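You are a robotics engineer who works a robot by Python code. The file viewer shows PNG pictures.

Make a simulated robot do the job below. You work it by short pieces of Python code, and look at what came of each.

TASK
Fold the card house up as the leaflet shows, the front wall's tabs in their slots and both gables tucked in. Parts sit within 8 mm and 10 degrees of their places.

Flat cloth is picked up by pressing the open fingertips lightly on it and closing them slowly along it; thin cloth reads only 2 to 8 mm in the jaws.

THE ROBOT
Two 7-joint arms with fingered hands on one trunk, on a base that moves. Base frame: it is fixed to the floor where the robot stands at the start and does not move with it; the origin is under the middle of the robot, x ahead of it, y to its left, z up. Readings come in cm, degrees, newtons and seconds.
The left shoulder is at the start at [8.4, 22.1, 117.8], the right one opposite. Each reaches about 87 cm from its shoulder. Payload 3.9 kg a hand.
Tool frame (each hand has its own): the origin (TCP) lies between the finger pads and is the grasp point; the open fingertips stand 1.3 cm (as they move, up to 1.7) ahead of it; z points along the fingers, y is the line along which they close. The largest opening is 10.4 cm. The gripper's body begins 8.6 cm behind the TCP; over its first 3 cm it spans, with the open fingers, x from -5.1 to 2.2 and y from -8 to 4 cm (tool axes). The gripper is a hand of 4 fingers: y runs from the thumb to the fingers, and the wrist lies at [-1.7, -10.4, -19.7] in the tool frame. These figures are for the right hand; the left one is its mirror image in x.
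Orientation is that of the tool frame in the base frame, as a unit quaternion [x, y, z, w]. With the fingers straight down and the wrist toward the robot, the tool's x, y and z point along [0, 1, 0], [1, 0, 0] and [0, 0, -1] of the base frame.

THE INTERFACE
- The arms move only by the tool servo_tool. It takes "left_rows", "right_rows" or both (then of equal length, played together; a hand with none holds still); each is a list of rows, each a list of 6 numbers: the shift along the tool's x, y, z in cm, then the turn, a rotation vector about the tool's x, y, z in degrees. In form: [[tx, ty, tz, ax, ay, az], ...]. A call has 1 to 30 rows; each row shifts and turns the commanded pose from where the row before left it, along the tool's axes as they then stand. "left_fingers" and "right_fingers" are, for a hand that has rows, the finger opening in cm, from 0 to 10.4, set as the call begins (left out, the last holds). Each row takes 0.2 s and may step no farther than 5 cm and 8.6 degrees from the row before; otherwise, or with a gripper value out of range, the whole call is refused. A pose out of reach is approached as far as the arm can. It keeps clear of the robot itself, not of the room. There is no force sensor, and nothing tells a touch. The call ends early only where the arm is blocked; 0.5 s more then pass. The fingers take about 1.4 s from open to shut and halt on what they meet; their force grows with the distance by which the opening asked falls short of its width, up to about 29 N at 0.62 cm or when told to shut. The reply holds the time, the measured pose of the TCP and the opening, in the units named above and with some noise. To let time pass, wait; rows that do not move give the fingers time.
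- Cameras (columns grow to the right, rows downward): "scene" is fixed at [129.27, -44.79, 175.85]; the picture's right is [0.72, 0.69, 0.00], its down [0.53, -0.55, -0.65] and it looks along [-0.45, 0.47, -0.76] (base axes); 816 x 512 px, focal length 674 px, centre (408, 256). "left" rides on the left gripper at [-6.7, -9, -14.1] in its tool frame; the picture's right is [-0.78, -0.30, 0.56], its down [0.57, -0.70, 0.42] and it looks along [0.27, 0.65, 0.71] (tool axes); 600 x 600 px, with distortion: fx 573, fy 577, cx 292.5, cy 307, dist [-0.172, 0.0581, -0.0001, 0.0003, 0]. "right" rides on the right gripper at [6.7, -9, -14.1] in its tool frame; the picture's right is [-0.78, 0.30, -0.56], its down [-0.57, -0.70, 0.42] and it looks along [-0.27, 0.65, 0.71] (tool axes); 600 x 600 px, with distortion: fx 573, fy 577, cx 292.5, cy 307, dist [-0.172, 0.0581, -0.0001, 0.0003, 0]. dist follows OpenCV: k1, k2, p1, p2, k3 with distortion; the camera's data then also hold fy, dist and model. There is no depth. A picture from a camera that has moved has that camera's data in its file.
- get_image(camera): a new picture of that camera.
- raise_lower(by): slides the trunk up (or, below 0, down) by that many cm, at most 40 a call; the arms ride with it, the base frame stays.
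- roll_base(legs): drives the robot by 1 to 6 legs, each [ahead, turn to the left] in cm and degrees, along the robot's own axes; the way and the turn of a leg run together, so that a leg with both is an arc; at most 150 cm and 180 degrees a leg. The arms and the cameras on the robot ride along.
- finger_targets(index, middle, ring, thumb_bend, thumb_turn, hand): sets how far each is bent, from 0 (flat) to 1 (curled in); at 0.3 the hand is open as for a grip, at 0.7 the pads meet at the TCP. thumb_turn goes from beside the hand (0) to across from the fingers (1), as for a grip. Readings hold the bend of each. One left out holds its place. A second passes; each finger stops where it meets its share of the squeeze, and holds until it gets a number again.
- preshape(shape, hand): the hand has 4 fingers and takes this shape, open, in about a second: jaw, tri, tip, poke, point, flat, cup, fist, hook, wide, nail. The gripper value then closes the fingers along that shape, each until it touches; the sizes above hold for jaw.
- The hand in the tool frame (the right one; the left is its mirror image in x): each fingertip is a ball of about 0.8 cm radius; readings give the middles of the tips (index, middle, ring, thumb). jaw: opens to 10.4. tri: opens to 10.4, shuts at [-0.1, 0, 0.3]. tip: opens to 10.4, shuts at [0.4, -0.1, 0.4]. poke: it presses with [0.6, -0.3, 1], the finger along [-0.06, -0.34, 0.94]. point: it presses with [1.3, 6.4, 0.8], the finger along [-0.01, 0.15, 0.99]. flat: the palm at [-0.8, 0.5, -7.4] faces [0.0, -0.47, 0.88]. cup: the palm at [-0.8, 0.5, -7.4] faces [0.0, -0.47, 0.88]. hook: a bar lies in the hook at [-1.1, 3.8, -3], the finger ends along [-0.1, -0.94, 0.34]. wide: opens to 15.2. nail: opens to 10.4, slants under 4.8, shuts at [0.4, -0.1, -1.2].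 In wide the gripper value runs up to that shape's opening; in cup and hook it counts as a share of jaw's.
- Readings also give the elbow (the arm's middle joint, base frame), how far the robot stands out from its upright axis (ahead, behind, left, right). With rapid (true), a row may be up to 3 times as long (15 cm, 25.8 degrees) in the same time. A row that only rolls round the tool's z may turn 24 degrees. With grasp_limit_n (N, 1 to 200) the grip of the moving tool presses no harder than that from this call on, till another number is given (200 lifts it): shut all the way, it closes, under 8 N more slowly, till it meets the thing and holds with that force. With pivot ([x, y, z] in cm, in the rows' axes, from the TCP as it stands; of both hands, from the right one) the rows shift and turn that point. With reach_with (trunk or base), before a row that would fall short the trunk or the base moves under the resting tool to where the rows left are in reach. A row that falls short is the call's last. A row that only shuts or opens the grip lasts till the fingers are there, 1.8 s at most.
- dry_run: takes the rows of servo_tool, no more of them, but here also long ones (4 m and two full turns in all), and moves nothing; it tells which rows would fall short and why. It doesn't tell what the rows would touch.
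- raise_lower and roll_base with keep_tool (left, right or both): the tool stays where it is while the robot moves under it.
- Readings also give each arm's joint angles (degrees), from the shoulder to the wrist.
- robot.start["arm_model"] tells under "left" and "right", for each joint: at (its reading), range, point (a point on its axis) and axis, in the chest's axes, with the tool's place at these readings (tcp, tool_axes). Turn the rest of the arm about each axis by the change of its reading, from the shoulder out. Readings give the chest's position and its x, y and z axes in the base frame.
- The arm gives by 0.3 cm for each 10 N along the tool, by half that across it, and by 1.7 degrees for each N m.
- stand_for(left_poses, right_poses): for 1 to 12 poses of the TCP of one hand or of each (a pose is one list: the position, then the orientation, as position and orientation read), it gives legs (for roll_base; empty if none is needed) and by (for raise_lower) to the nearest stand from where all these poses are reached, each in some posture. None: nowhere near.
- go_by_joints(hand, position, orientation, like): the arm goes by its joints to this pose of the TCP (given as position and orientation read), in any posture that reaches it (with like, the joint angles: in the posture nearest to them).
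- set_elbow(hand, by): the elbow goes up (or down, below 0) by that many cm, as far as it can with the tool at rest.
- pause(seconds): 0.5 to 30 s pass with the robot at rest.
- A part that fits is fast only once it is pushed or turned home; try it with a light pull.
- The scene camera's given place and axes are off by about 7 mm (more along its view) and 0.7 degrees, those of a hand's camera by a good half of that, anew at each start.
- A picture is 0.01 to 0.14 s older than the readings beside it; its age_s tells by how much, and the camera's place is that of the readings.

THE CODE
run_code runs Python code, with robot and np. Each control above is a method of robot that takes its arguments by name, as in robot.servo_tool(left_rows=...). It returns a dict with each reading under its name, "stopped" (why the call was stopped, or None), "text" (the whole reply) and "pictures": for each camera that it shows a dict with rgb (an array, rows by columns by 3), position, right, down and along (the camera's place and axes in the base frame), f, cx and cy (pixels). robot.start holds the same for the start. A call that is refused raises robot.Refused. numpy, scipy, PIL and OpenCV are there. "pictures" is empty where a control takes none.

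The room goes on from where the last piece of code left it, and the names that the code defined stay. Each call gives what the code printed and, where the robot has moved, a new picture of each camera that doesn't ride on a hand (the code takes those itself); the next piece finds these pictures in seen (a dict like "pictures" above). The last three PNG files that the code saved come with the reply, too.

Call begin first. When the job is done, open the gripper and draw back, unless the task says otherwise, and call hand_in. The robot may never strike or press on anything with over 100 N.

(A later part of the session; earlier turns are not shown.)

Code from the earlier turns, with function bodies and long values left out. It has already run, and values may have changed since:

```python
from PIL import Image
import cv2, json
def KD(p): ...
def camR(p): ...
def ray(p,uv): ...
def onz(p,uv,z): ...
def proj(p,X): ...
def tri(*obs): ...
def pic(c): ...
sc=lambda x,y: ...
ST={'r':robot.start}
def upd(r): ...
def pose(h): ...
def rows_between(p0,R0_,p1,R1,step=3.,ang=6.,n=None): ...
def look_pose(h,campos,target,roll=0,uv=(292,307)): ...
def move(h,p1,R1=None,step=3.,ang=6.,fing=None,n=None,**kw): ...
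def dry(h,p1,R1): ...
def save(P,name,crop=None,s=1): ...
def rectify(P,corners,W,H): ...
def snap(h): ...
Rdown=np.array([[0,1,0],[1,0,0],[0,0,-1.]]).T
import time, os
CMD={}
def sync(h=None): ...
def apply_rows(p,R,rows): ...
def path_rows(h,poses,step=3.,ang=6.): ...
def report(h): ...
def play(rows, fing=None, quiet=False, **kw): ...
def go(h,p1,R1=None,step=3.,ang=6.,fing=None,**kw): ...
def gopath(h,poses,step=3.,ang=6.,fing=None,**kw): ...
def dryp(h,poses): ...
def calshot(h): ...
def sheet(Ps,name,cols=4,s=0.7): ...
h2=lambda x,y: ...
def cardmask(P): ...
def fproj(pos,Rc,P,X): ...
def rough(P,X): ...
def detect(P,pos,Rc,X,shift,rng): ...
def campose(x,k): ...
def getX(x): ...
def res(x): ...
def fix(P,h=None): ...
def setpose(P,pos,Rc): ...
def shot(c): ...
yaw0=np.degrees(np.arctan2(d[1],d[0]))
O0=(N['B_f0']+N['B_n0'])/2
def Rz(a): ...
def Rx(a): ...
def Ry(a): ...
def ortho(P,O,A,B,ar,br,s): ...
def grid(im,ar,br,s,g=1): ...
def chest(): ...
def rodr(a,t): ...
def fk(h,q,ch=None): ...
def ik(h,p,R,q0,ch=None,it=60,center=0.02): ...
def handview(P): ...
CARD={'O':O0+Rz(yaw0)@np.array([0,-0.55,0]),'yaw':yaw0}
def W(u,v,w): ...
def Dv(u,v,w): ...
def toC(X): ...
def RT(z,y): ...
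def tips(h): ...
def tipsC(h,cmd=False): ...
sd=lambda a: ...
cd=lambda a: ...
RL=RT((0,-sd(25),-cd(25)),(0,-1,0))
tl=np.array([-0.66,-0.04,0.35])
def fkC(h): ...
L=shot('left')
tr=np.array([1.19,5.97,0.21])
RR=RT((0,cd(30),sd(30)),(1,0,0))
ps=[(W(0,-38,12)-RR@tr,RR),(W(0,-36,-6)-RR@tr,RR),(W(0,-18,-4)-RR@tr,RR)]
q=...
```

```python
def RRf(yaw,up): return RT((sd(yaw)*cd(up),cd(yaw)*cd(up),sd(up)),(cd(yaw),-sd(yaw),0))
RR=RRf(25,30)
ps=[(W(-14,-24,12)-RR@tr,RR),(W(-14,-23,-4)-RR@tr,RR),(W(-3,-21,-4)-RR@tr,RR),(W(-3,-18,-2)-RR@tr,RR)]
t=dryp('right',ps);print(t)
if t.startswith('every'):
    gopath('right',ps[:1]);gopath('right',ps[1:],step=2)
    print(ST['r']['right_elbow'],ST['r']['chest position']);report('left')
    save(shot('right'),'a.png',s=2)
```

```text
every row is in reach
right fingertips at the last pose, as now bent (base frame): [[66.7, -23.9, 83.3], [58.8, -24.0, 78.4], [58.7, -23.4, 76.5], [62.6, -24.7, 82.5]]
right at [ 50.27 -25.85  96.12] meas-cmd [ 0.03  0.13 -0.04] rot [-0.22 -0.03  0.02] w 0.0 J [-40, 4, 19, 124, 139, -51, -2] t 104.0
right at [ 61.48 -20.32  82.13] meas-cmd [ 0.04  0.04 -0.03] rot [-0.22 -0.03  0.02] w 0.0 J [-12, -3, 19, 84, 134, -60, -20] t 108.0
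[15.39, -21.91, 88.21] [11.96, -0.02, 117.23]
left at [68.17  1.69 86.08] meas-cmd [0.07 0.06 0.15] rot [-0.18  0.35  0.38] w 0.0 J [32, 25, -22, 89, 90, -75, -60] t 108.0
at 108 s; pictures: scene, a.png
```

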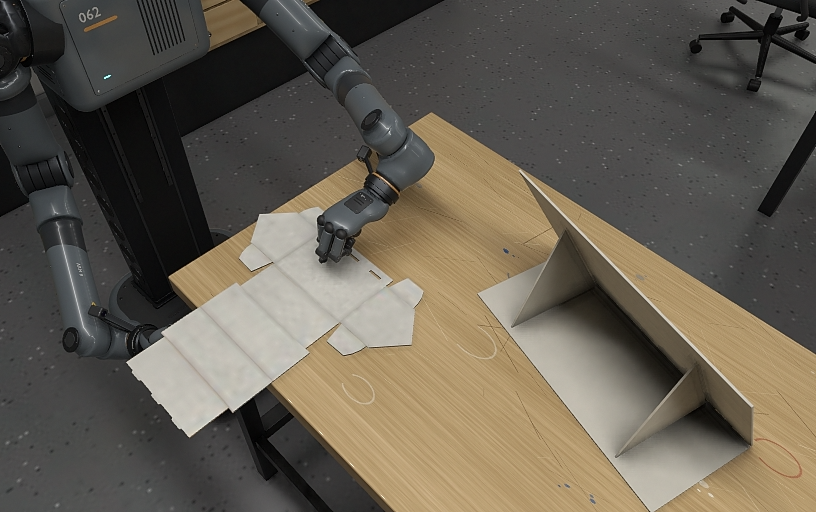

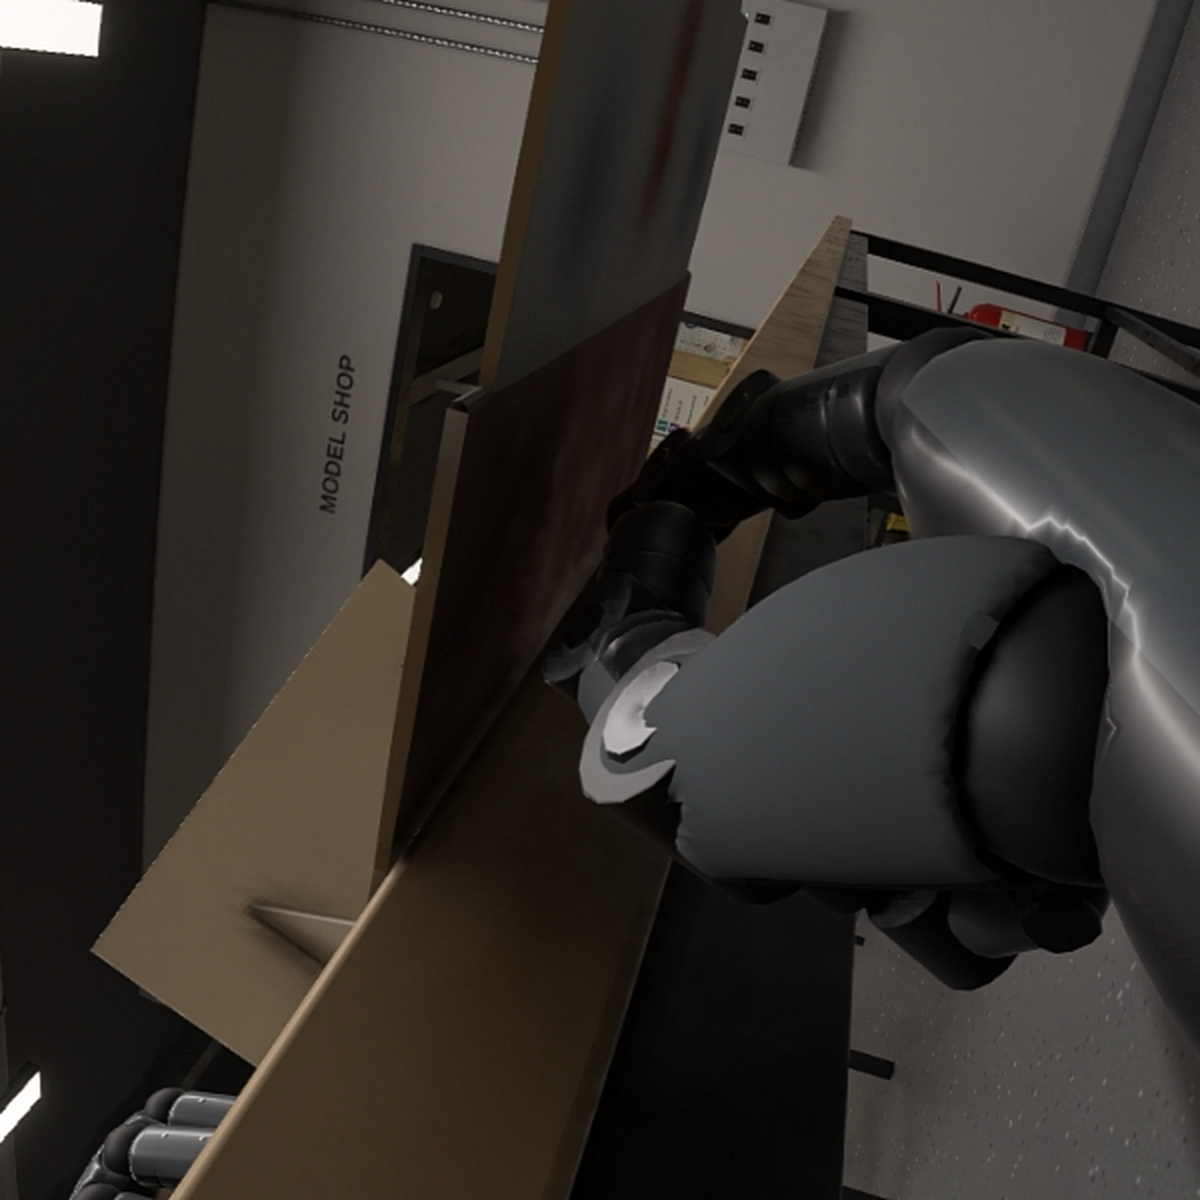

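```python
LEN=[7.0,7.2,7.2,6.83];HW=[8.65,9.7,9.7,8.65];HZ=-0.12
def chain(th):
    p=np.array([0,HZ]);a=0;out=[p];dirs=[]
    for L,t in zip(LEN,th):
        a+=t;d=np.array([-cd(a),sd(a)]);p=p+L*d;out.append(p);dirs.append(d)
    return np.array(out),np.array(dirs)
def model(th,g=(0,0),f=(0,0,0,0)):
    # g: near, far gable; f: near-back, near-front, far-back, far-front flaps.  dict of polygons (card frame, mid-surface)
    Pn,D=chain(th);M={}
    M['floor']=np.array([[-8.5,0,0],[8.5,0,0],[8.5,12.35,0],[-8.5,12.35,0.]])
    for i,uc in enumerate((-5.5,0,5.5)): M['slot%d'%i]=np.array([[uc-1.3,10.7,0],[uc+1.3,10.7,0],[uc+1.3,11.2,0],[uc-1.3,11.2,0.]])
    for i,n in enumerate(('back','roof1','roof2','front')):
        M[n]=np.array([[-HW[i],*Pn[i]],[HW[i],*Pn[i]],[HW[i],*Pn[i+1]],[-HW[i],*Pn[i+1]]])
    e=Pn[4]+0.3*D[3]
    for i,uc in enumerate((-5.5,0,5.5)): M['tab%d'%i]=np.array([[uc-1.2,*Pn[4]],[uc-1.03,*e],[uc+1.03,*e],[uc+1.2,*Pn[4]]])
    for k,(s,n) in enumerate(((-1,'N'),(1,'F'))):
        a=np.array([s*cd(g[k]),0,sd(g[k])]);nn=np.array([-s*sd(g[k]),0,cd(g[k])]);o=np.array([s*8.55,0,HZ]);ev=np.array([0,1.,0])
        M['g'+n]=np.array([o+a*x+ev*y for x,y in [(0,.25),(6.9,.25),(11.25,5.475),(6.9,10.7),(0,10.7)]])
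        for j,(v0,sg,m) in enumerate(((.25,-1,'b'),(10.7,1,'f'))):
            t=f[2*k+j];b=sg*cd(t)*ev+sd(t)*nn
            M['f'+n+m]=np.array([o+ev*v0+a*x+b*y for x,y in [(.45,0),(1.35,3.93),(5.25,3.78),(5.9,2.7),(6.3,1.3),(6.4,0)]])
    return M
def overlay(P,M,name,s=2,crop=None,pts=None):
    im=cv2.resize(P['rgb'],None,fx=s,fy=s,interpolation=cv2.INTER_CUBIC).copy()
    pos=np.array(P['position']);Rc=camR(P)
    for n,Y in M.items():
        Y=np.vstack([np.linspace(Y[i],Y[(i+1)%len(Y)],8) for i in range(len(Y))])
        X=CARD['O']+Y@Rz(CARD['yaw']).T;Xc=(X-pos)@Rc
        ok=(Xc[:,2]>1)&(np.linalg.norm(Xc[:,:2],axis=1)<1.1*Xc[:,2])
        uv=(fproj(pos,Rc,P,X)+.5)*s-.5
        for i in range(len(uv)-1):
            if ok[i] and ok[i+1]: cv2.line(im,tuple(np.int32(uv[i]*16)),tuple(np.int32(uv[i+1]*16)),(0,255,0),1,cv2.LINE_AA,4)
    if pts is not None:
        for q in (fproj(pos,Rc,P,CARD['O']+np.atleast_2d(pts)@Rz(CARD['yaw']).T)+.5)*s-.5: cv2.circle(im,tuple(np.int32(q)),3,(255,0,0),-1)
    if crop: im=im[int(crop[1]*s):int(crop[3]*s),int(crop[0]*s):int(crop[2]*s)]
    if name: Image.fromarray(im).save(name)
    return im
def arcpt(u,r,a,off=0.9): return W(u,-r*cd(a)-off*sd(a),HZ+r*sd(a)-off*cd(a))
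ps=[(arcpt(-3,17.5,a)-RR@tr,RR) for a in range(0,36,5)]
gopath('right',ps,step=.8)
SCROP=(100,110,460,460)
overlay(shot('scene'),model((35,0,0,0)),'a.png',3,SCROP);overlay(shot('right'),model((35,0,0,0)),'b.png');overlay(shot('left'),model((35,0,0,0)),'c.png')
```

```text
right at [ 61.55 -17.21  93.37] meas-cmd [0.   0.01 0.03] rot [-0.24  0.08 -0.14] w 0.0 J [-22, 3, 6, 111, 134, -39, -11] t 111.6
at 112 s; pictures: scene, a.png, b.png, c.png
```

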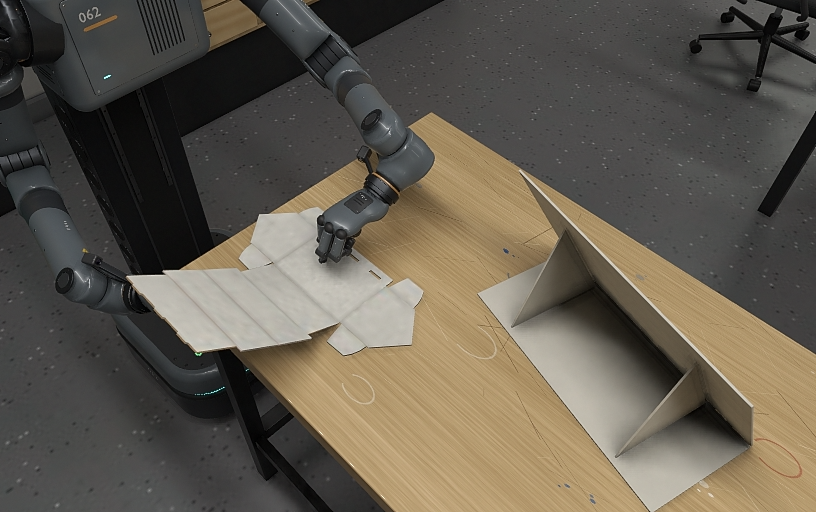

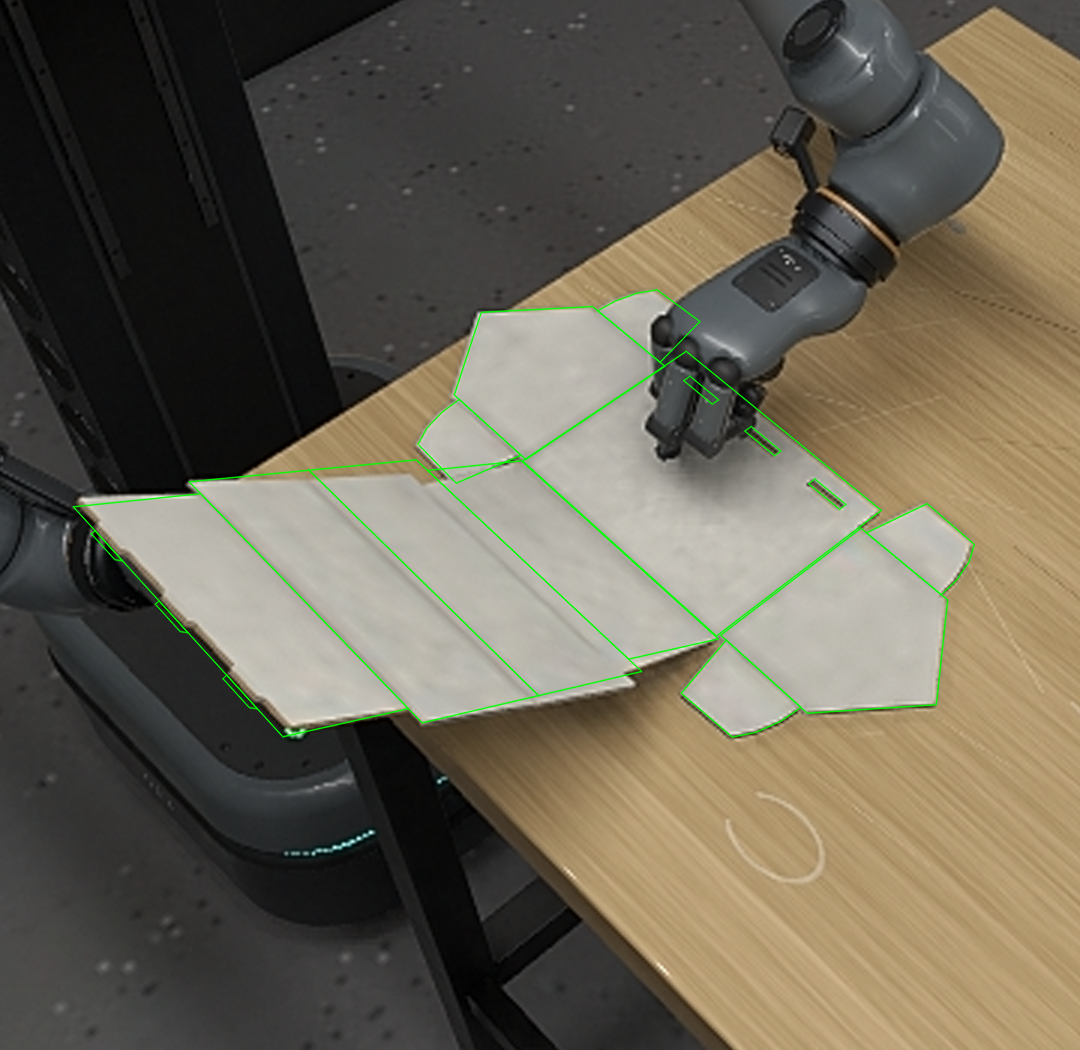

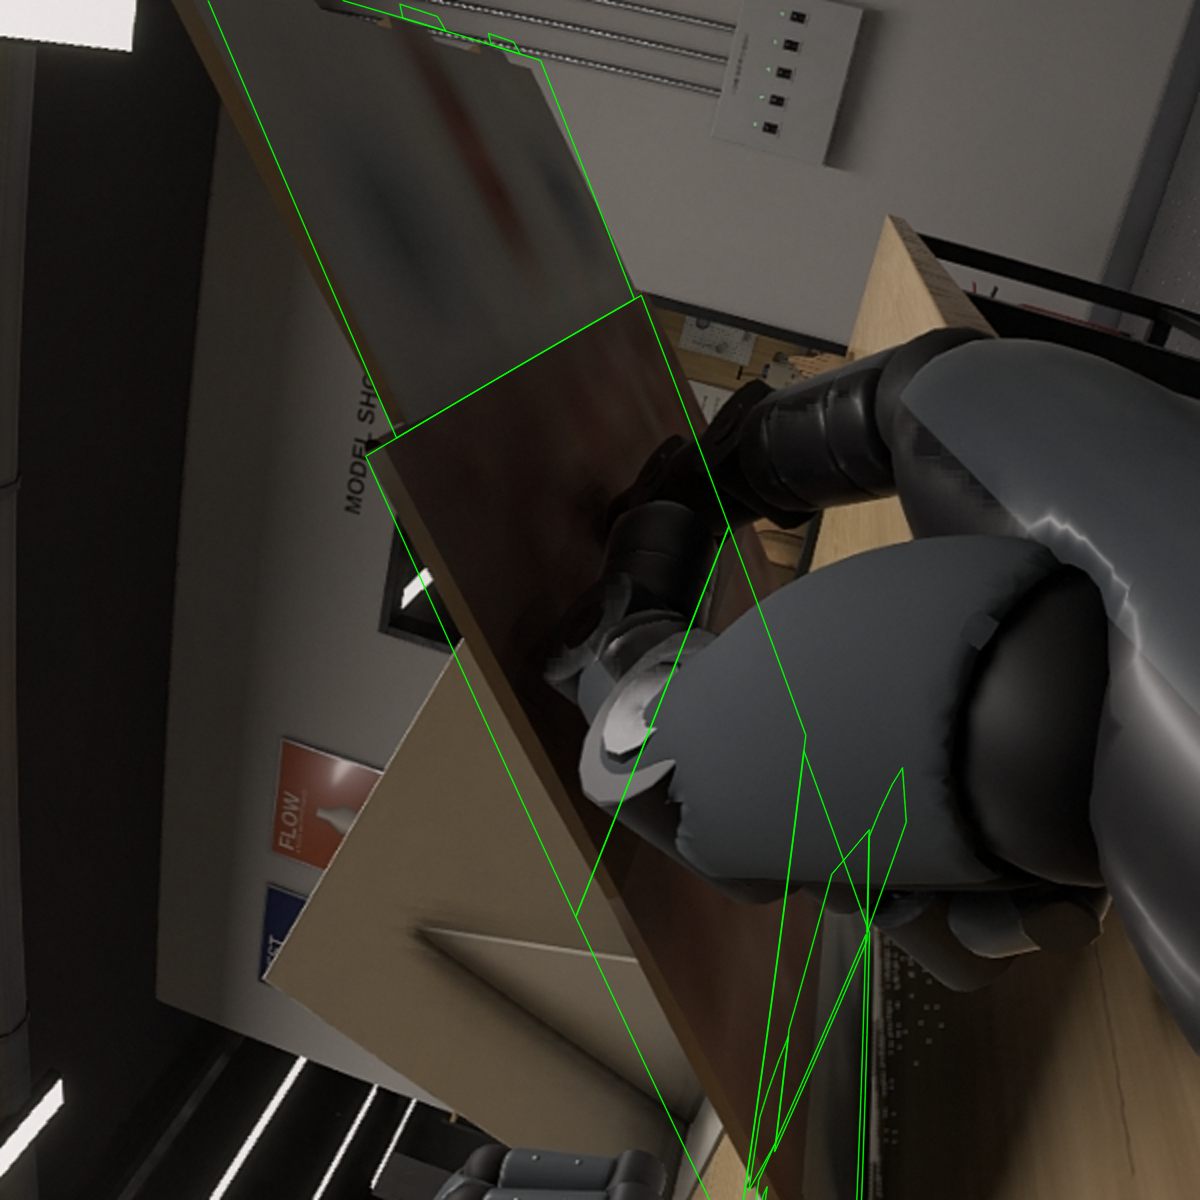

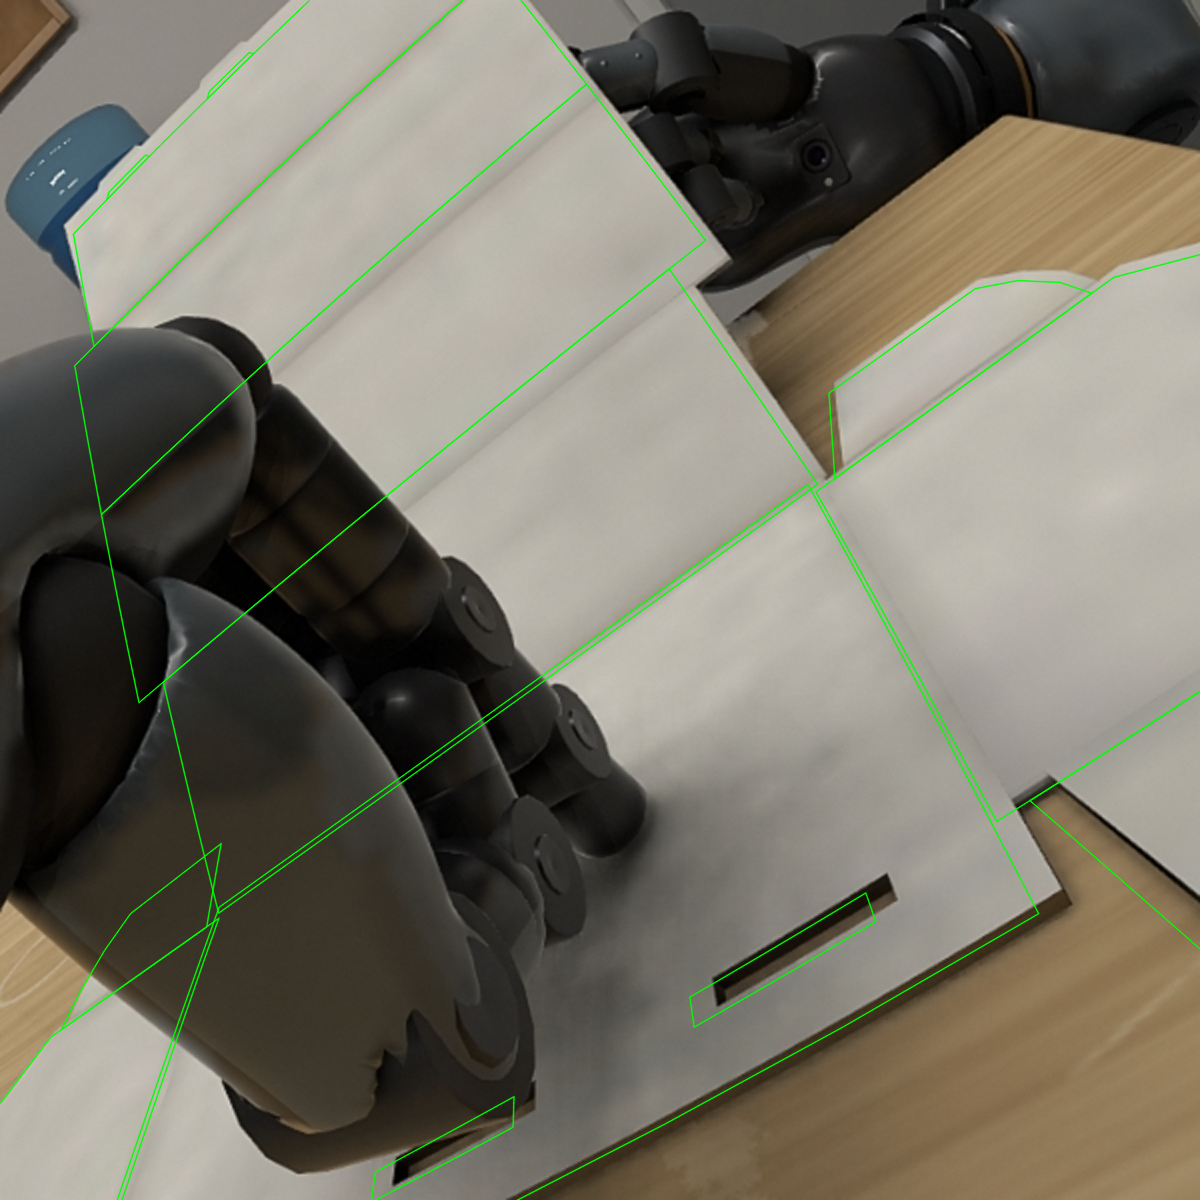

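```python
S1=shot('scene')
ps=[(arcpt(-3,17.5,a)-RR@tr,RR) for a in (30,20,10,5)]
gopath('right',ps,step=.8)
report('left');print(tips('left'))
overlay(shot('scene'),model((20,0,0,0)),'a.png',3,SCROP);overlay(shot('left'),model((20,0,0,0)),'c.png')
```

```text
right at [ 61.43 -19.97  84.81] meas-cmd [-0.03 -0.1   0.14] rot [-0.02  0.03 -0.13] w 9.61 J [-16, 0, 14, 91, 137, -54, -19] t 114.5
left at [68.17  1.67 86.07] meas-cmd [0.07 0.04 0.14] rot [-0.18  0.35  0.38] w 0.0 J [32, 25, -22, 89, 90, -75, -60] t 114.5
[[-0.7   0.18  0.4 ]
 [ 1.08 -0.29 -4.47]
 [ 3.02 -0.74 -5.36]
 [-0.54 -0.26 -3.99]]
at 114 s; pictures: scene, a.png, c.png
```

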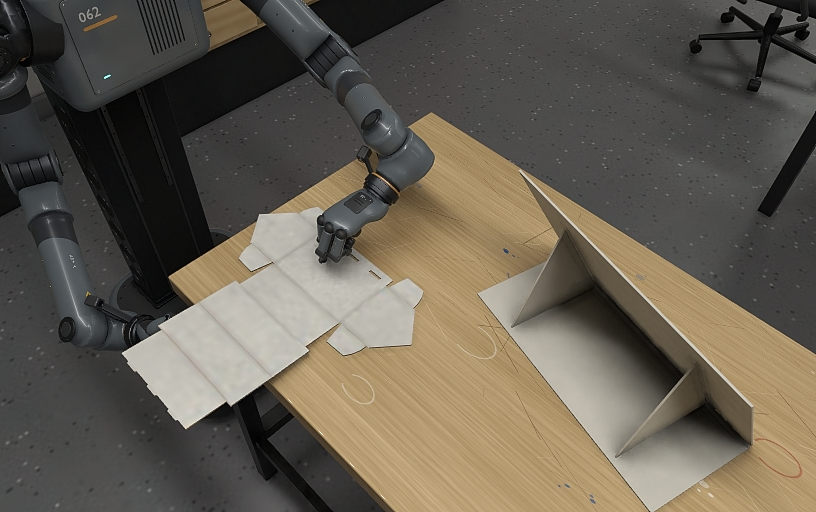

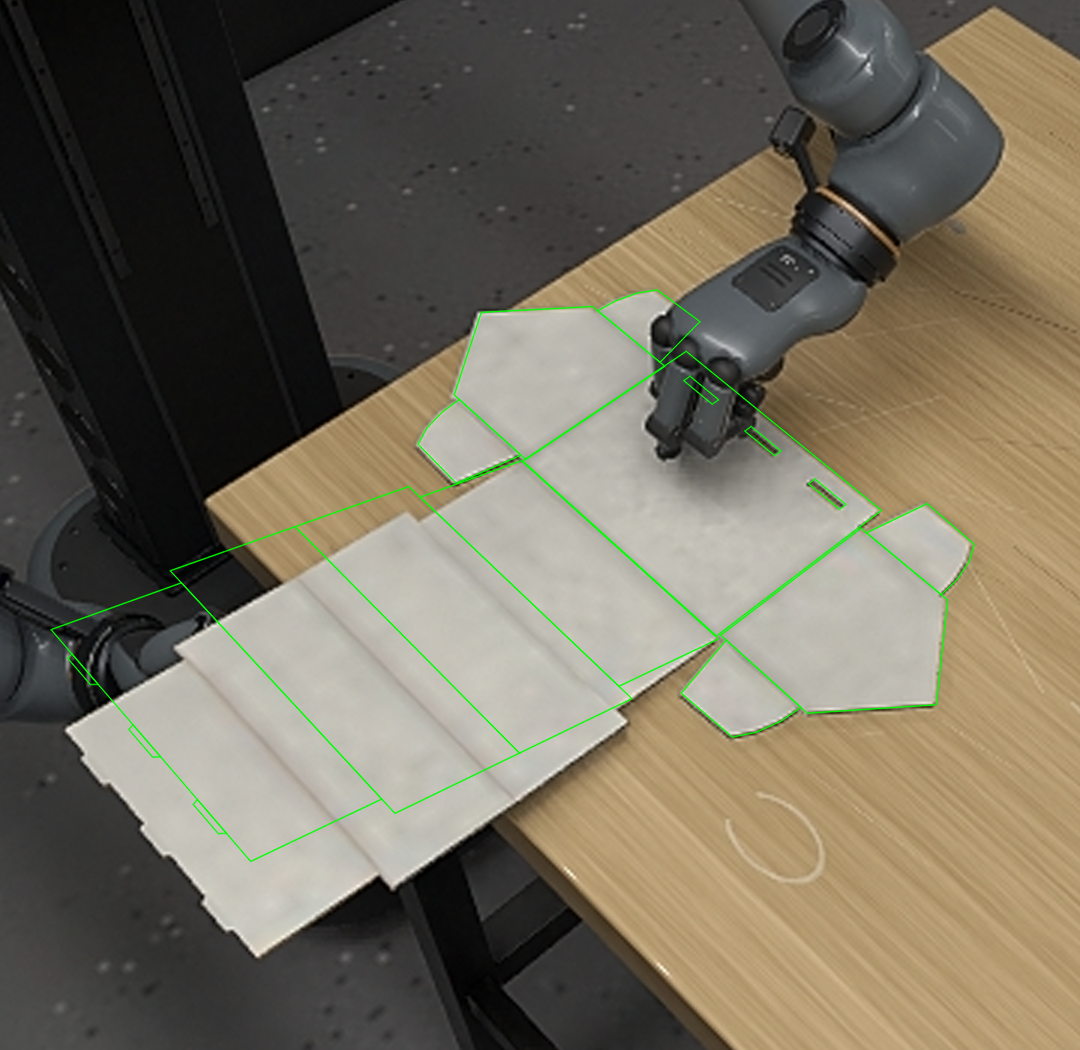

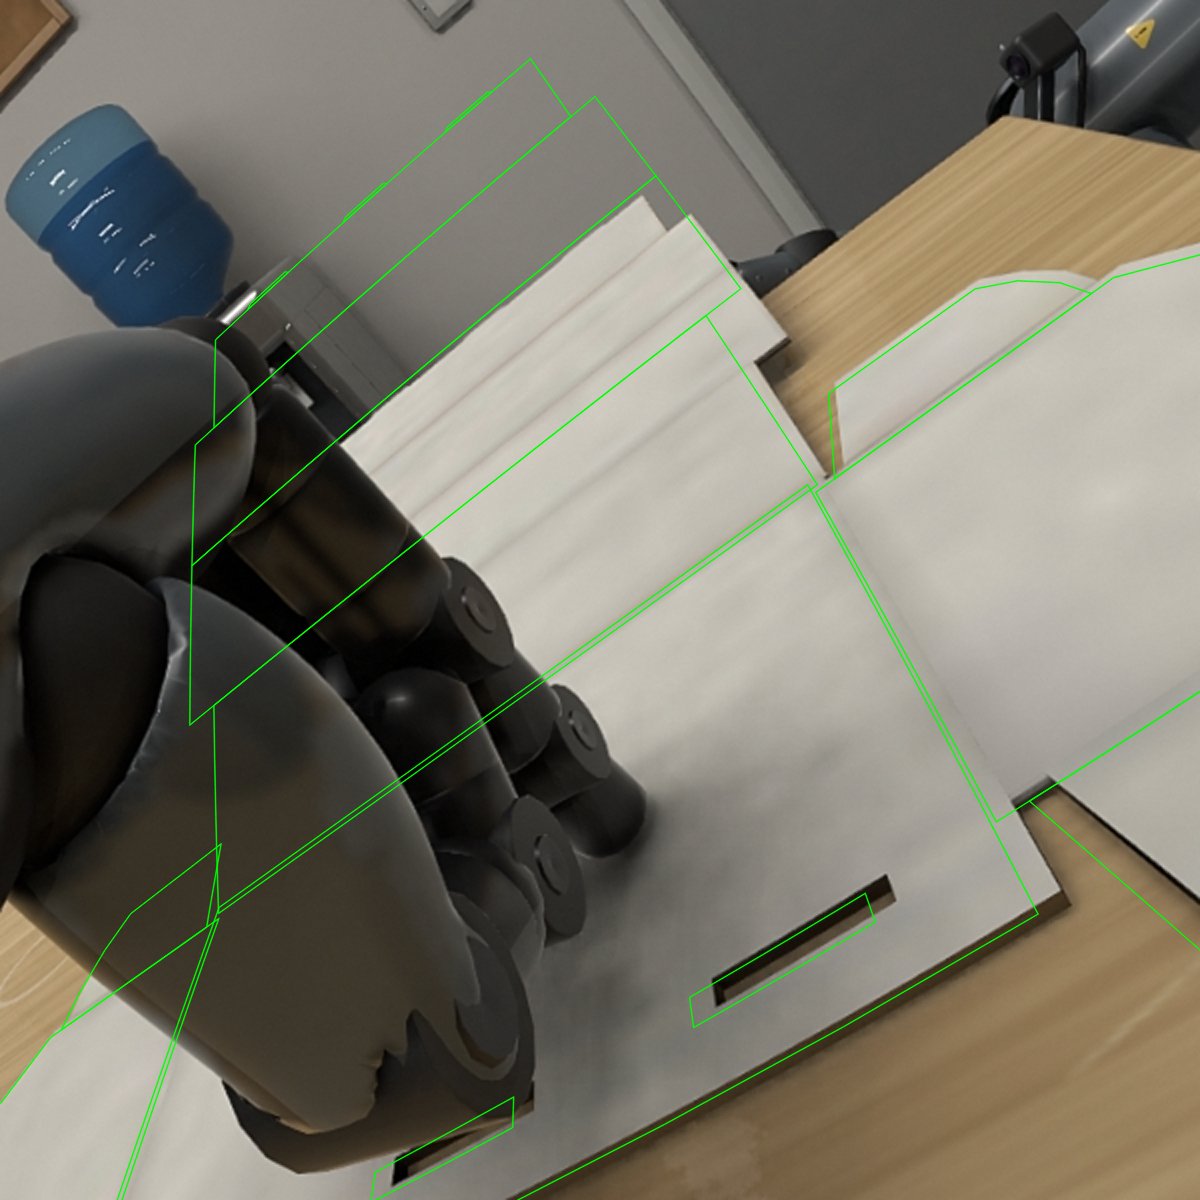

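```python
STATE={'th':[5,0,0,0],'g':[0,0],'f':[0,0,0,0]}
FREE={'floor':[2],'back':[1,3],'roof1':[1,3],'roof2':[1,3],'front':[1,2,3],'gN':[1,2],'gF':[1,2],'slot0':[0,2],'slot1':[0,2],'slot2':[0,2]}
for n in ('fNb','fNf','fFb','fFf'): FREE[n]=[0,1,2,3,4]
CRE={'back':[2],'roof1':[2],'roof2':[2],'gN':[0],'gF':[0]}
def samples(M,only=None):
    Y=[];T=[];ID=[];WT=[]
    for n,Q in M.items():
        if only and n not in only: continue
        for i in FREE.get(n,[])+CRE.get(n,[]):
            a,b=Q[i],Q[(i+1)%len(Q)];L=np.linalg.norm(b-a);k=max(2,int(round(L*1.5+.01)));t=(np.arange(k)+.5)/k
            Y.append(a+t[:,None]*(b-a));T.append(np.tile((b-a)/L,(k,1)));ID+=[n]*k;WT+=[1. if i in FREE.get(n,[]) else .5]*k
    return np.vstack(Y),np.vstack(T),np.array(ID),np.array(WT)
def visible(M,Y,ID,c):
    ok=np.ones(len(Y),bool);d=Y-c
    for n,Q in M.items():
        if n[:3] in('slo','tab'): continue
        nn=np.cross(Q[1]-Q[0],Q[2]-Q[1]);nn/=np.linalg.norm(nn);den=d@nn;den[abs(den)<1e-9]=1e-9
        t=((Q[0]-c)@nn)/den;H=c+t[:,None]*d;ins=(t>0)&((1-t)*np.linalg.norm(d,axis=1)>.5)&(ID!=n)
        for i in range(len(Q)): ins&=((H-Q[i])@np.cross(nn,Q[(i+1)%len(Q)]-Q[i]))>0
        ok&=~ins
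    return ok
def grads(P,sig):
    key='G%g'%sig
    if key not in P:
        im=cv2.GaussianBlur(np.sqrt(P['rgb'].astype(np.float32))*16,(0,0),sig);P[key]=(cv2.Sobel(im,-1,1,0)/8*sig,cv2.Sobel(im,-1,0,1)/8*sig)
    return P[key]
def unpack(z): return z[:3],np.diff(np.r_[0,z[3:7]]),z[7:9],z[9:13]
def pack(): return np.r_[CARD['O'][:2],CARD['yaw'],np.cumsum(STATE['th']),STATE['g'],STATE['f']].astype(float)
def score(z,Ps,sig,only=None,vis=None):
    b,th,g,f=unpack(z);M=model(th,g,f);Y,T,ID,WT=samples(M,only);Rk=Rz(b[2]);O=np.r_[b[:2],CARD['O'][2]];s=0;V=[]
    for k,P in enumerate(Ps):
        pos=np.array(P['position']);Rc=camR(P);X=O+Y@Rk.T;Xc=(X-pos)@Rc
        v=visible(M,Y,ID,(pos-O)@Rk) if vis is None else vis[k]
        V.append(v);ok=v&(Xc[:,2]>3)&(np.linalg.norm(Xc[:,:2],axis=1)<.95*Xc[:,2])
        if not ok.any(): continue
        uv=fproj(pos,Rc,P,X[ok]);d=fproj(pos,Rc,P,X[ok]+.1*T[ok]@Rk.T)-uv;d/=np.linalg.norm(d,axis=1,keepdims=True)+1e-9
        sg=sig*(1 if P['rgb'].shape[1]>600 else 2);gx,gy=grads(P,sg);mx,my=uv[None,:,0].astype(np.float32),uv[None,:,1].astype(np.float32)
        ax=cv2.remap(gx,mx,my,cv2.INTER_LINEAR)[0];ay=cv2.remap(gy,mx,my,cv2.INTER_LINEAR)[0]
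        gn=np.linalg.norm(ax*d[:,1:]-ay*d[:,:1],axis=1);gt=np.linalg.norm(ax*d[:,:1]+ay*d[:,1:],axis=1)
        e=np.maximum(gn-gt,0);s+=(WT[ok]*e/(e+15)).sum()
    return s,V
from scipy.optimize import minimize
def fit(Ps,th=None,g=None,f=None,rng=20,base=True,tail=True,gab=False,show=True):
    if th is not None: STATE['th']=th
    if g is not None: STATE['g']=g
    if f is not None: STATE['f']=f
    z=pack()
    if tail and rng:
        beam=[(0,z)];nm=['back','roof1','roof2','front']
        for i in range(4):
            c=[]
            for s0,z0 in beam:
                for d in np.arange(-rng,rng+.1,2.):
                    z1=z0.copy();z1[3+i:7]+=d;c.append((s0+score(z1,Ps,1.5,[nm[i]])[0],z1))
            c.sort(key=lambda t:-t[0]);beam=c[:6]
        z=beam[0][1]
    if gab and rng:
        for i,n in ((7,'gN'),(8,'gF'),(9,'fNb'),(10,'fNf'),(11,'fFb'),(12,'fFf')):
            ds=np.arange(-rng,rng+.1,2.);z[i]+=ds[np.argmax([score(z+np.eye(13)[i]*d,Ps,1.5,[n])[0]-.002*abs(d) for d in ds])]
    idx=([0,1,2] if base else [])+([3,4,5,6] if tail else [])+(list(range(7,13)) if gab else []);scl=np.r_[.2,.2,1,[2]*10][idx]
    for sig in (2,1):
        vis=score(z,Ps,sig)[1]
        def F(y):
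            z1=z.copy();z1[idx]+=y*scl;return -score(z1,Ps,sig,None,vis)[0]+.01*(y**2).sum()
        r=minimize(F,np.zeros(len(idx)),method='BFGS',options={'eps':.05,'maxiter':15});z[idx]+=r.x*scl
    b,th,g,f=unpack(z);CARD['O']=np.r_[b[:2],CARD['O'][2]];CARD['yaw']=b[2];STATE.update(th=th,g=g,f=f)
    print('FIT O',CARD['O'],'yaw %.1f'%b[2],'th',th.round(1),'cum',z[3:7].round(1),'g',g.round(),'f',f.round(),'tip',chain(th)[0][4],'score %.0f'%-r.fun)
    if show: showall(Ps)
def showall(Ps,name='a.png',wire=True):
    M=model(**STATE) if wire else {};ims=[]
    for P in Ps:
        if P['rgb'].shape[1]>600:
            c=proj(P,W(0,2,6))[0].astype(int);x0=int(np.clip(c[0]-150,0,516));y0=int(np.clip(c[1]-150,0,212));ims.append(overlay(P,M,None,3,(x0,y0,x0+300,y0+300)))
        else: ims.append(overlay(P,M,None,1.5))
    Image.fromarray(np.hstack(ims)).save(name)
t0=time.time();fit([S1],th=[35,0,0,0]);print(time.time()-t0)
```

```text
FIT O [70.1  -5.62 85.3 ] yaw -1.7 th [29.3  4.7  9.8 -8.5] cum [29.3 34.  43.8 35.3] g [0. 0.] f [0. 0. 0. 0.] tip [-22.84  16.27] score 154
7.9770119190216064
at 114 s; pictures: a.png
```

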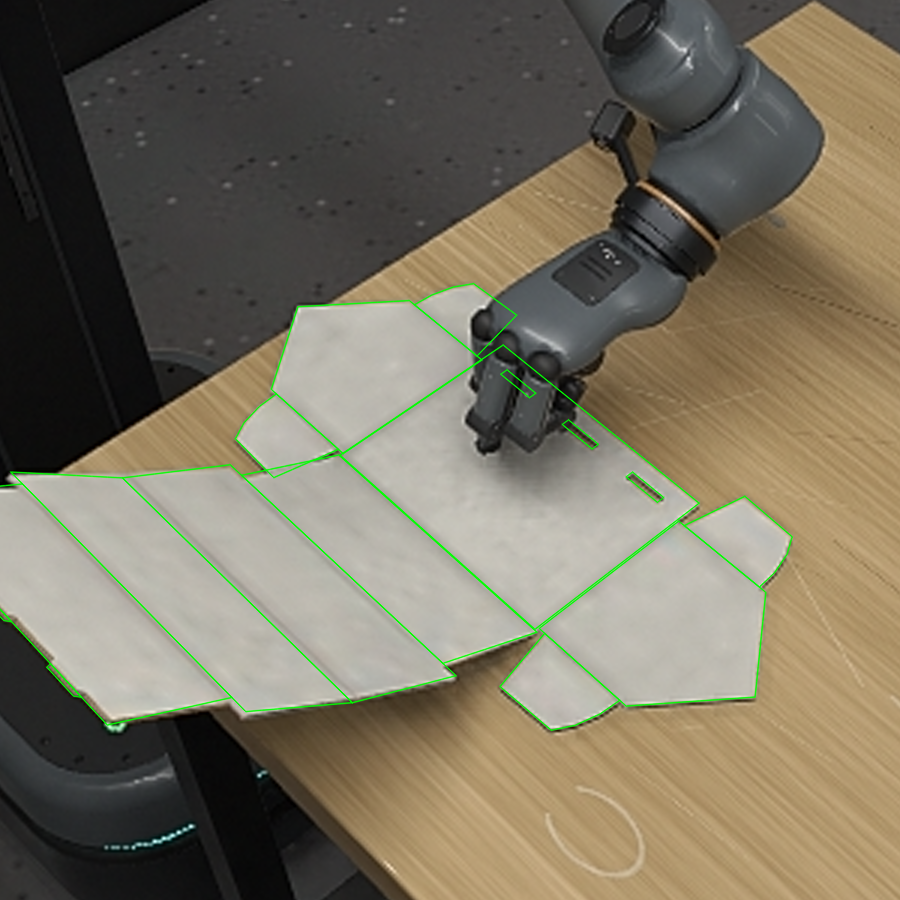

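```python
_samples=samples
def samples(M,only=None):
    Y=[];T=[];ID=[];WT=[]
    for n,Q in M.items():
        if only and n not in only: continue
        nn=np.cross(Q[1]-Q[0],Q[2]-Q[1]);nn/=np.linalg.norm(nn)
        for i in FREE.get(n,[])+CRE.get(n,[]):
            a,b=Q[i],Q[(i+1)%len(Q)];L=np.linalg.norm(b-a);k=max(2,int(round(L*1.5+.01)));t=(np.arange(k)+.5)/k;fr=i in FREE.get(n,[])
            offs=[0] if n[:3]=='slo' or not fr else ([0,-.3] if n=='floor' else [-.11,.11])
            for o in offs:
                Y.append(a+t[:,None]*(b-a)+o*nn);T.append(np.tile((b-a)/L,(k,1)));ID+=[n]*k;WT+=[.7 if fr else .15]*k
    return np.vstack(Y),np.vstack(T),np.array(ID),np.array(WT)
fit([S1],th=[35,0,0,0],show=False)
go('left',CMD['left'][0]+[0,0,-0.15])
ps=[(arcpt(-3,17.3,a)-RRf(25,30-max(0,a-40)*.5)@tr,RRf(25,30-max(0,a-40)*.5)) for a in range(10,91,5)]
t=dryp('right',ps);print(t)
if t.startswith('every'): gopath('right',ps,step=1.6)
report('left');print(tips('left'))
fit([shot('scene'),shot('left')],th=[70,30,5,0])
```

```text
FIT O [70.04 -5.62 85.3 ] yaw -1.8 th [26.1 12.3  0.9 -0.1] cum [26.1 38.5 39.4 39.3] g [0. 0.] f [0. 0. 0. 0.] tip [-22.78  16.33] score 199
left at [68.18  1.68 86.06] meas-cmd [0.08 0.05 0.28] rot [-0.18  0.35  0.38] w 0.0 J [32, 25, -22, 88, 90, -75, -60] t 114.7
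every row is in reach
right fingertips at the last pose, as now bent (base frame): [[67.2, -6.9, 102.5], [58.5, -8.4, 99.7], [58.1, -8.7, 97.7], [63.1, -7.7, 102.9]]
right at [ 61.5   -3.79 101.33] meas-cmd [-0.13  0.03  0.05] rot [-0.01  0.16 -0.49] w 9.61 J [4, 54, -31, 138, 149, 31, -12] t 118.5
left at [68.21  1.66 86.05] meas-cmd [0.11 0.03 0.27] rot [-0.29  0.35  0.38] w 0.0 J [32, 25, -22, 88, 90, -75, -60] t 118.5
[[-0.7   0.18  0.4 ]
 [ 1.08 -0.29 -4.47]
 [ 3.02 -0.74 -5.36]
 [-0.54 -0.26 -3.99]]
FIT O [69.96 -5.63 85.3 ] yaw -1.6 th [82.  12.2 -0.9  2.1] cum [82.  94.2 93.3 95.4] g [0. 0.] f [0. 0. 0. 0.] tip [ 0.6  27.98] score 192
at 119 s; pictures: scene, a.png
```

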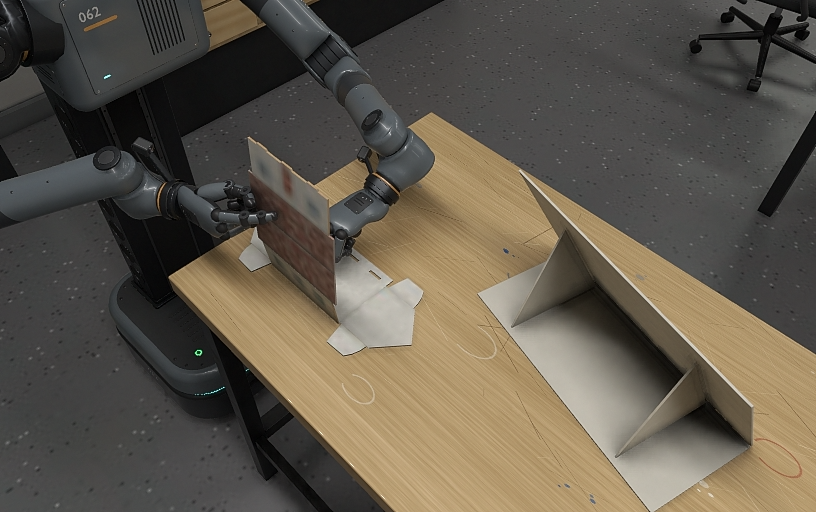

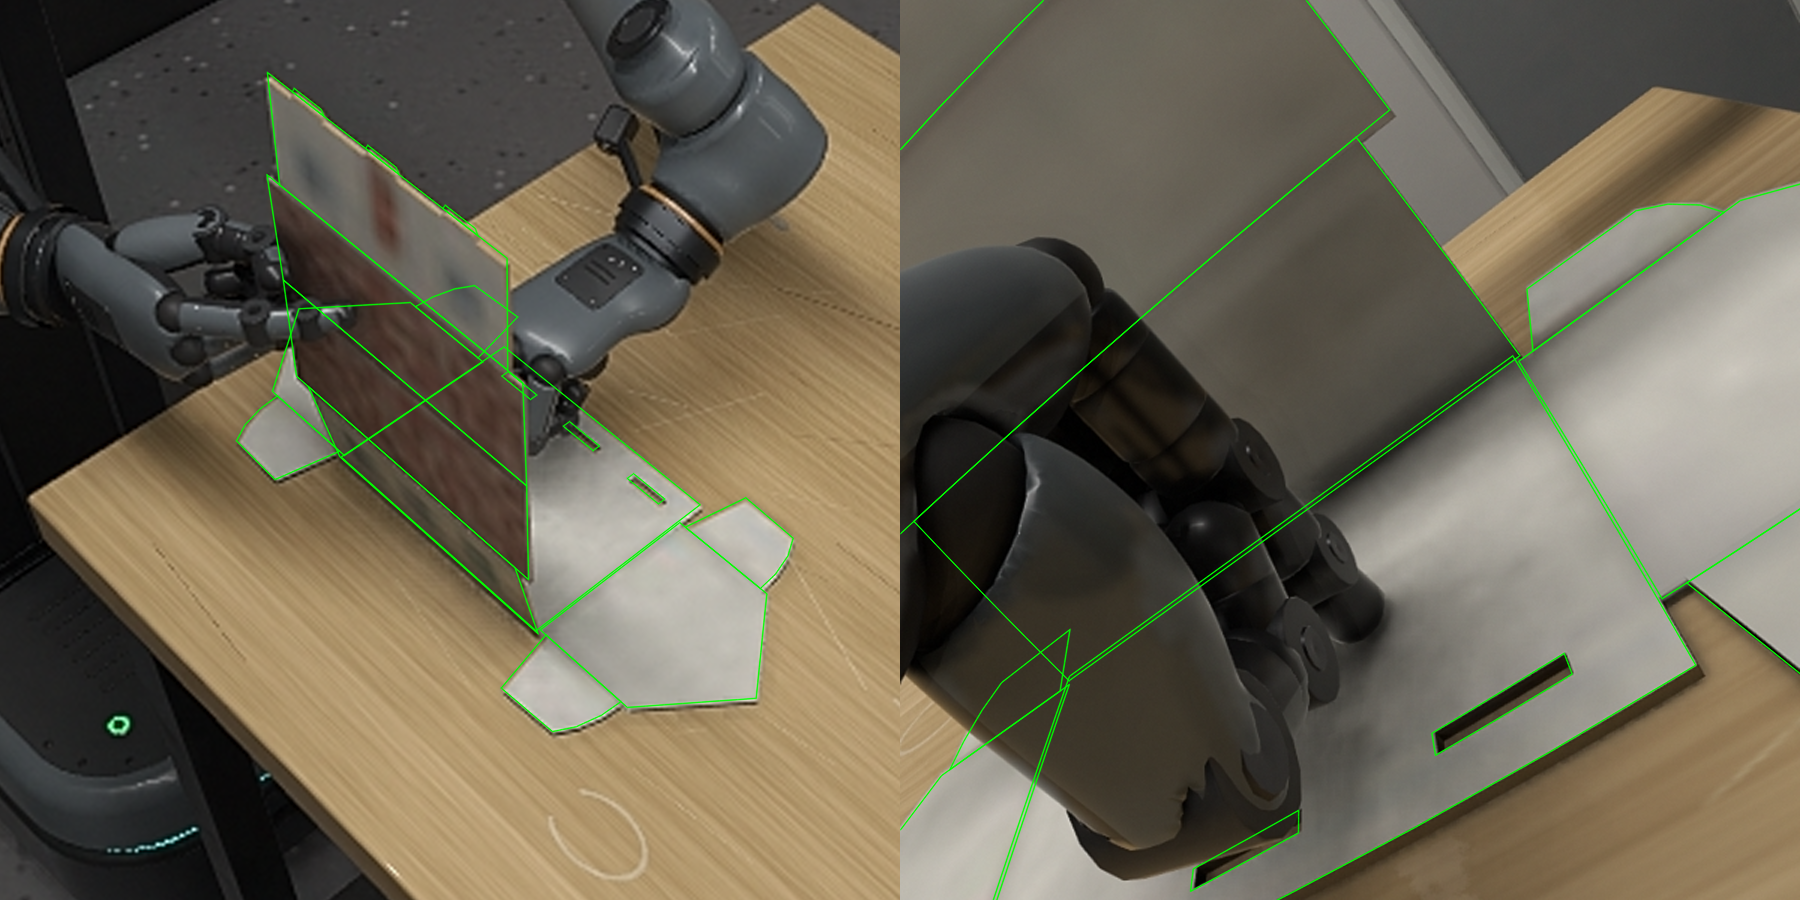

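```python
def RRa(a): return RRf(25,max(5,30-max(0,a-40)*.5))
ps=[(arcpt(-3,17.3,a)-RRa(a)@tr,RRa(a)) for a in range(85,49,-5)]
gopath('right',ps,step=1.6)
fit([shot('scene'),shot('left')],th=[60,3,0,0])
```

```text
right at [ 61.47 -14.5   96.66] meas-cmd [ 0.05 -0.1  -0.03] rot [0.17 0.06 0.02] w 9.61 J [-24, 10, 0, 122, 127, -26, -5] t 121.1
FIT O [70.   -5.66 85.3 ] yaw -2.0 th [46.4  3.   1.2 -0.4] cum [46.4 49.5 50.7 50.3] g [0. 0.] f [0. 0. 0. 0.] tip [-18.42  21.26] score 253
at 121 s; pictures: scene, a.png
```

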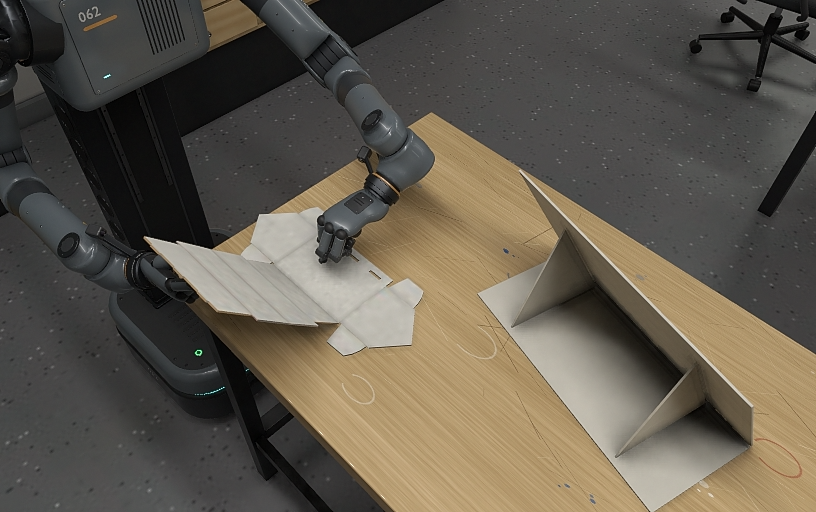

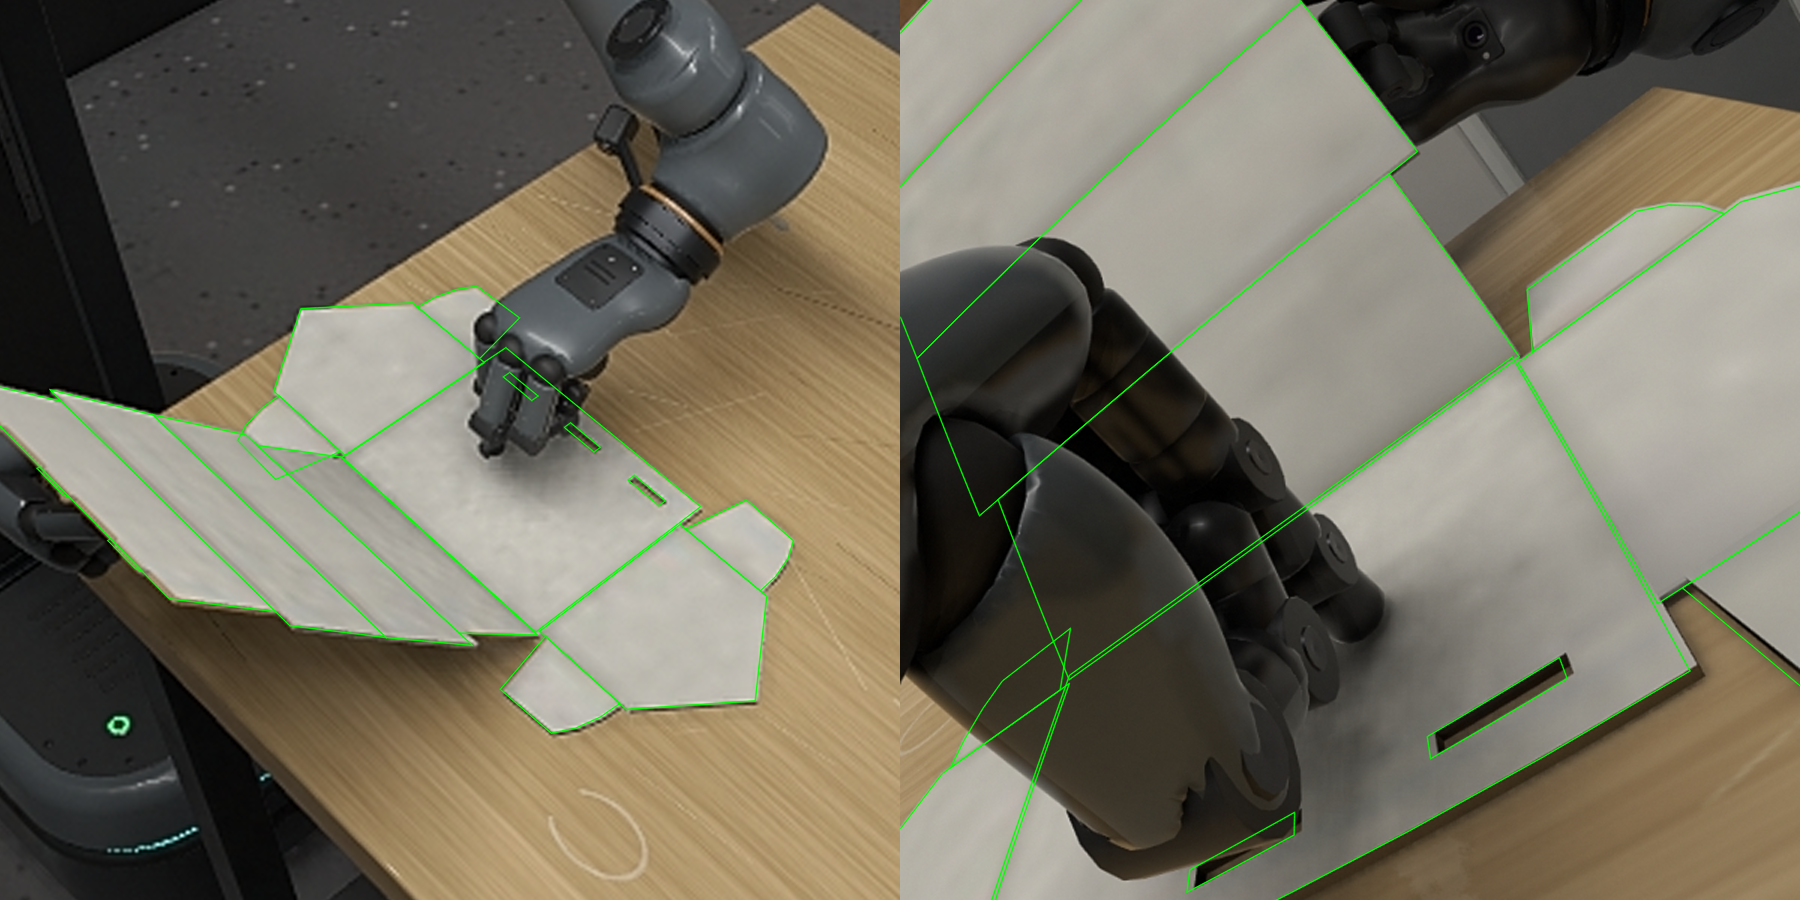

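```python
ps=[(arcpt(-3,17.3,a)-RRa(a)@tr,RRa(a)) for a in range(45,14,-5)]
gopath('right',ps,step=1.6)
fit([shot('scene'),shot('left')],th=[36,0,0,0],show=False)
upd(robot.pause(seconds=5))
fit([shot('scene'),shot('left')],rng=0)
```

```text
right at [ 61.3  -19.37  87.74] meas-cmd [0.02 0.04 0.09] rot [-0.3  -0.03 -0.35] w 9.61 J [-18, 0, 12, 98, 135, -50, -16] t 122.9
FIT O [69.99 -5.66 85.3 ] yaw -1.8 th [38.5  1.5  1.5 -0.4] cum [38.5 39.9 41.4 41.1] g [0. 0.] f [0. 0. 0. 0.] tip [-21.55  18.11] score 276
FIT O [69.99 -5.7  85.3 ] yaw -1.7 th [38.9  1.   1.4 -0. ] cum [38.9 39.9 41.3 41.3] g [0. 0.] f [0. 0. 0. 0.] tip [-21.52  18.15] score 275
at 128 s; pictures: scene, a.png
```

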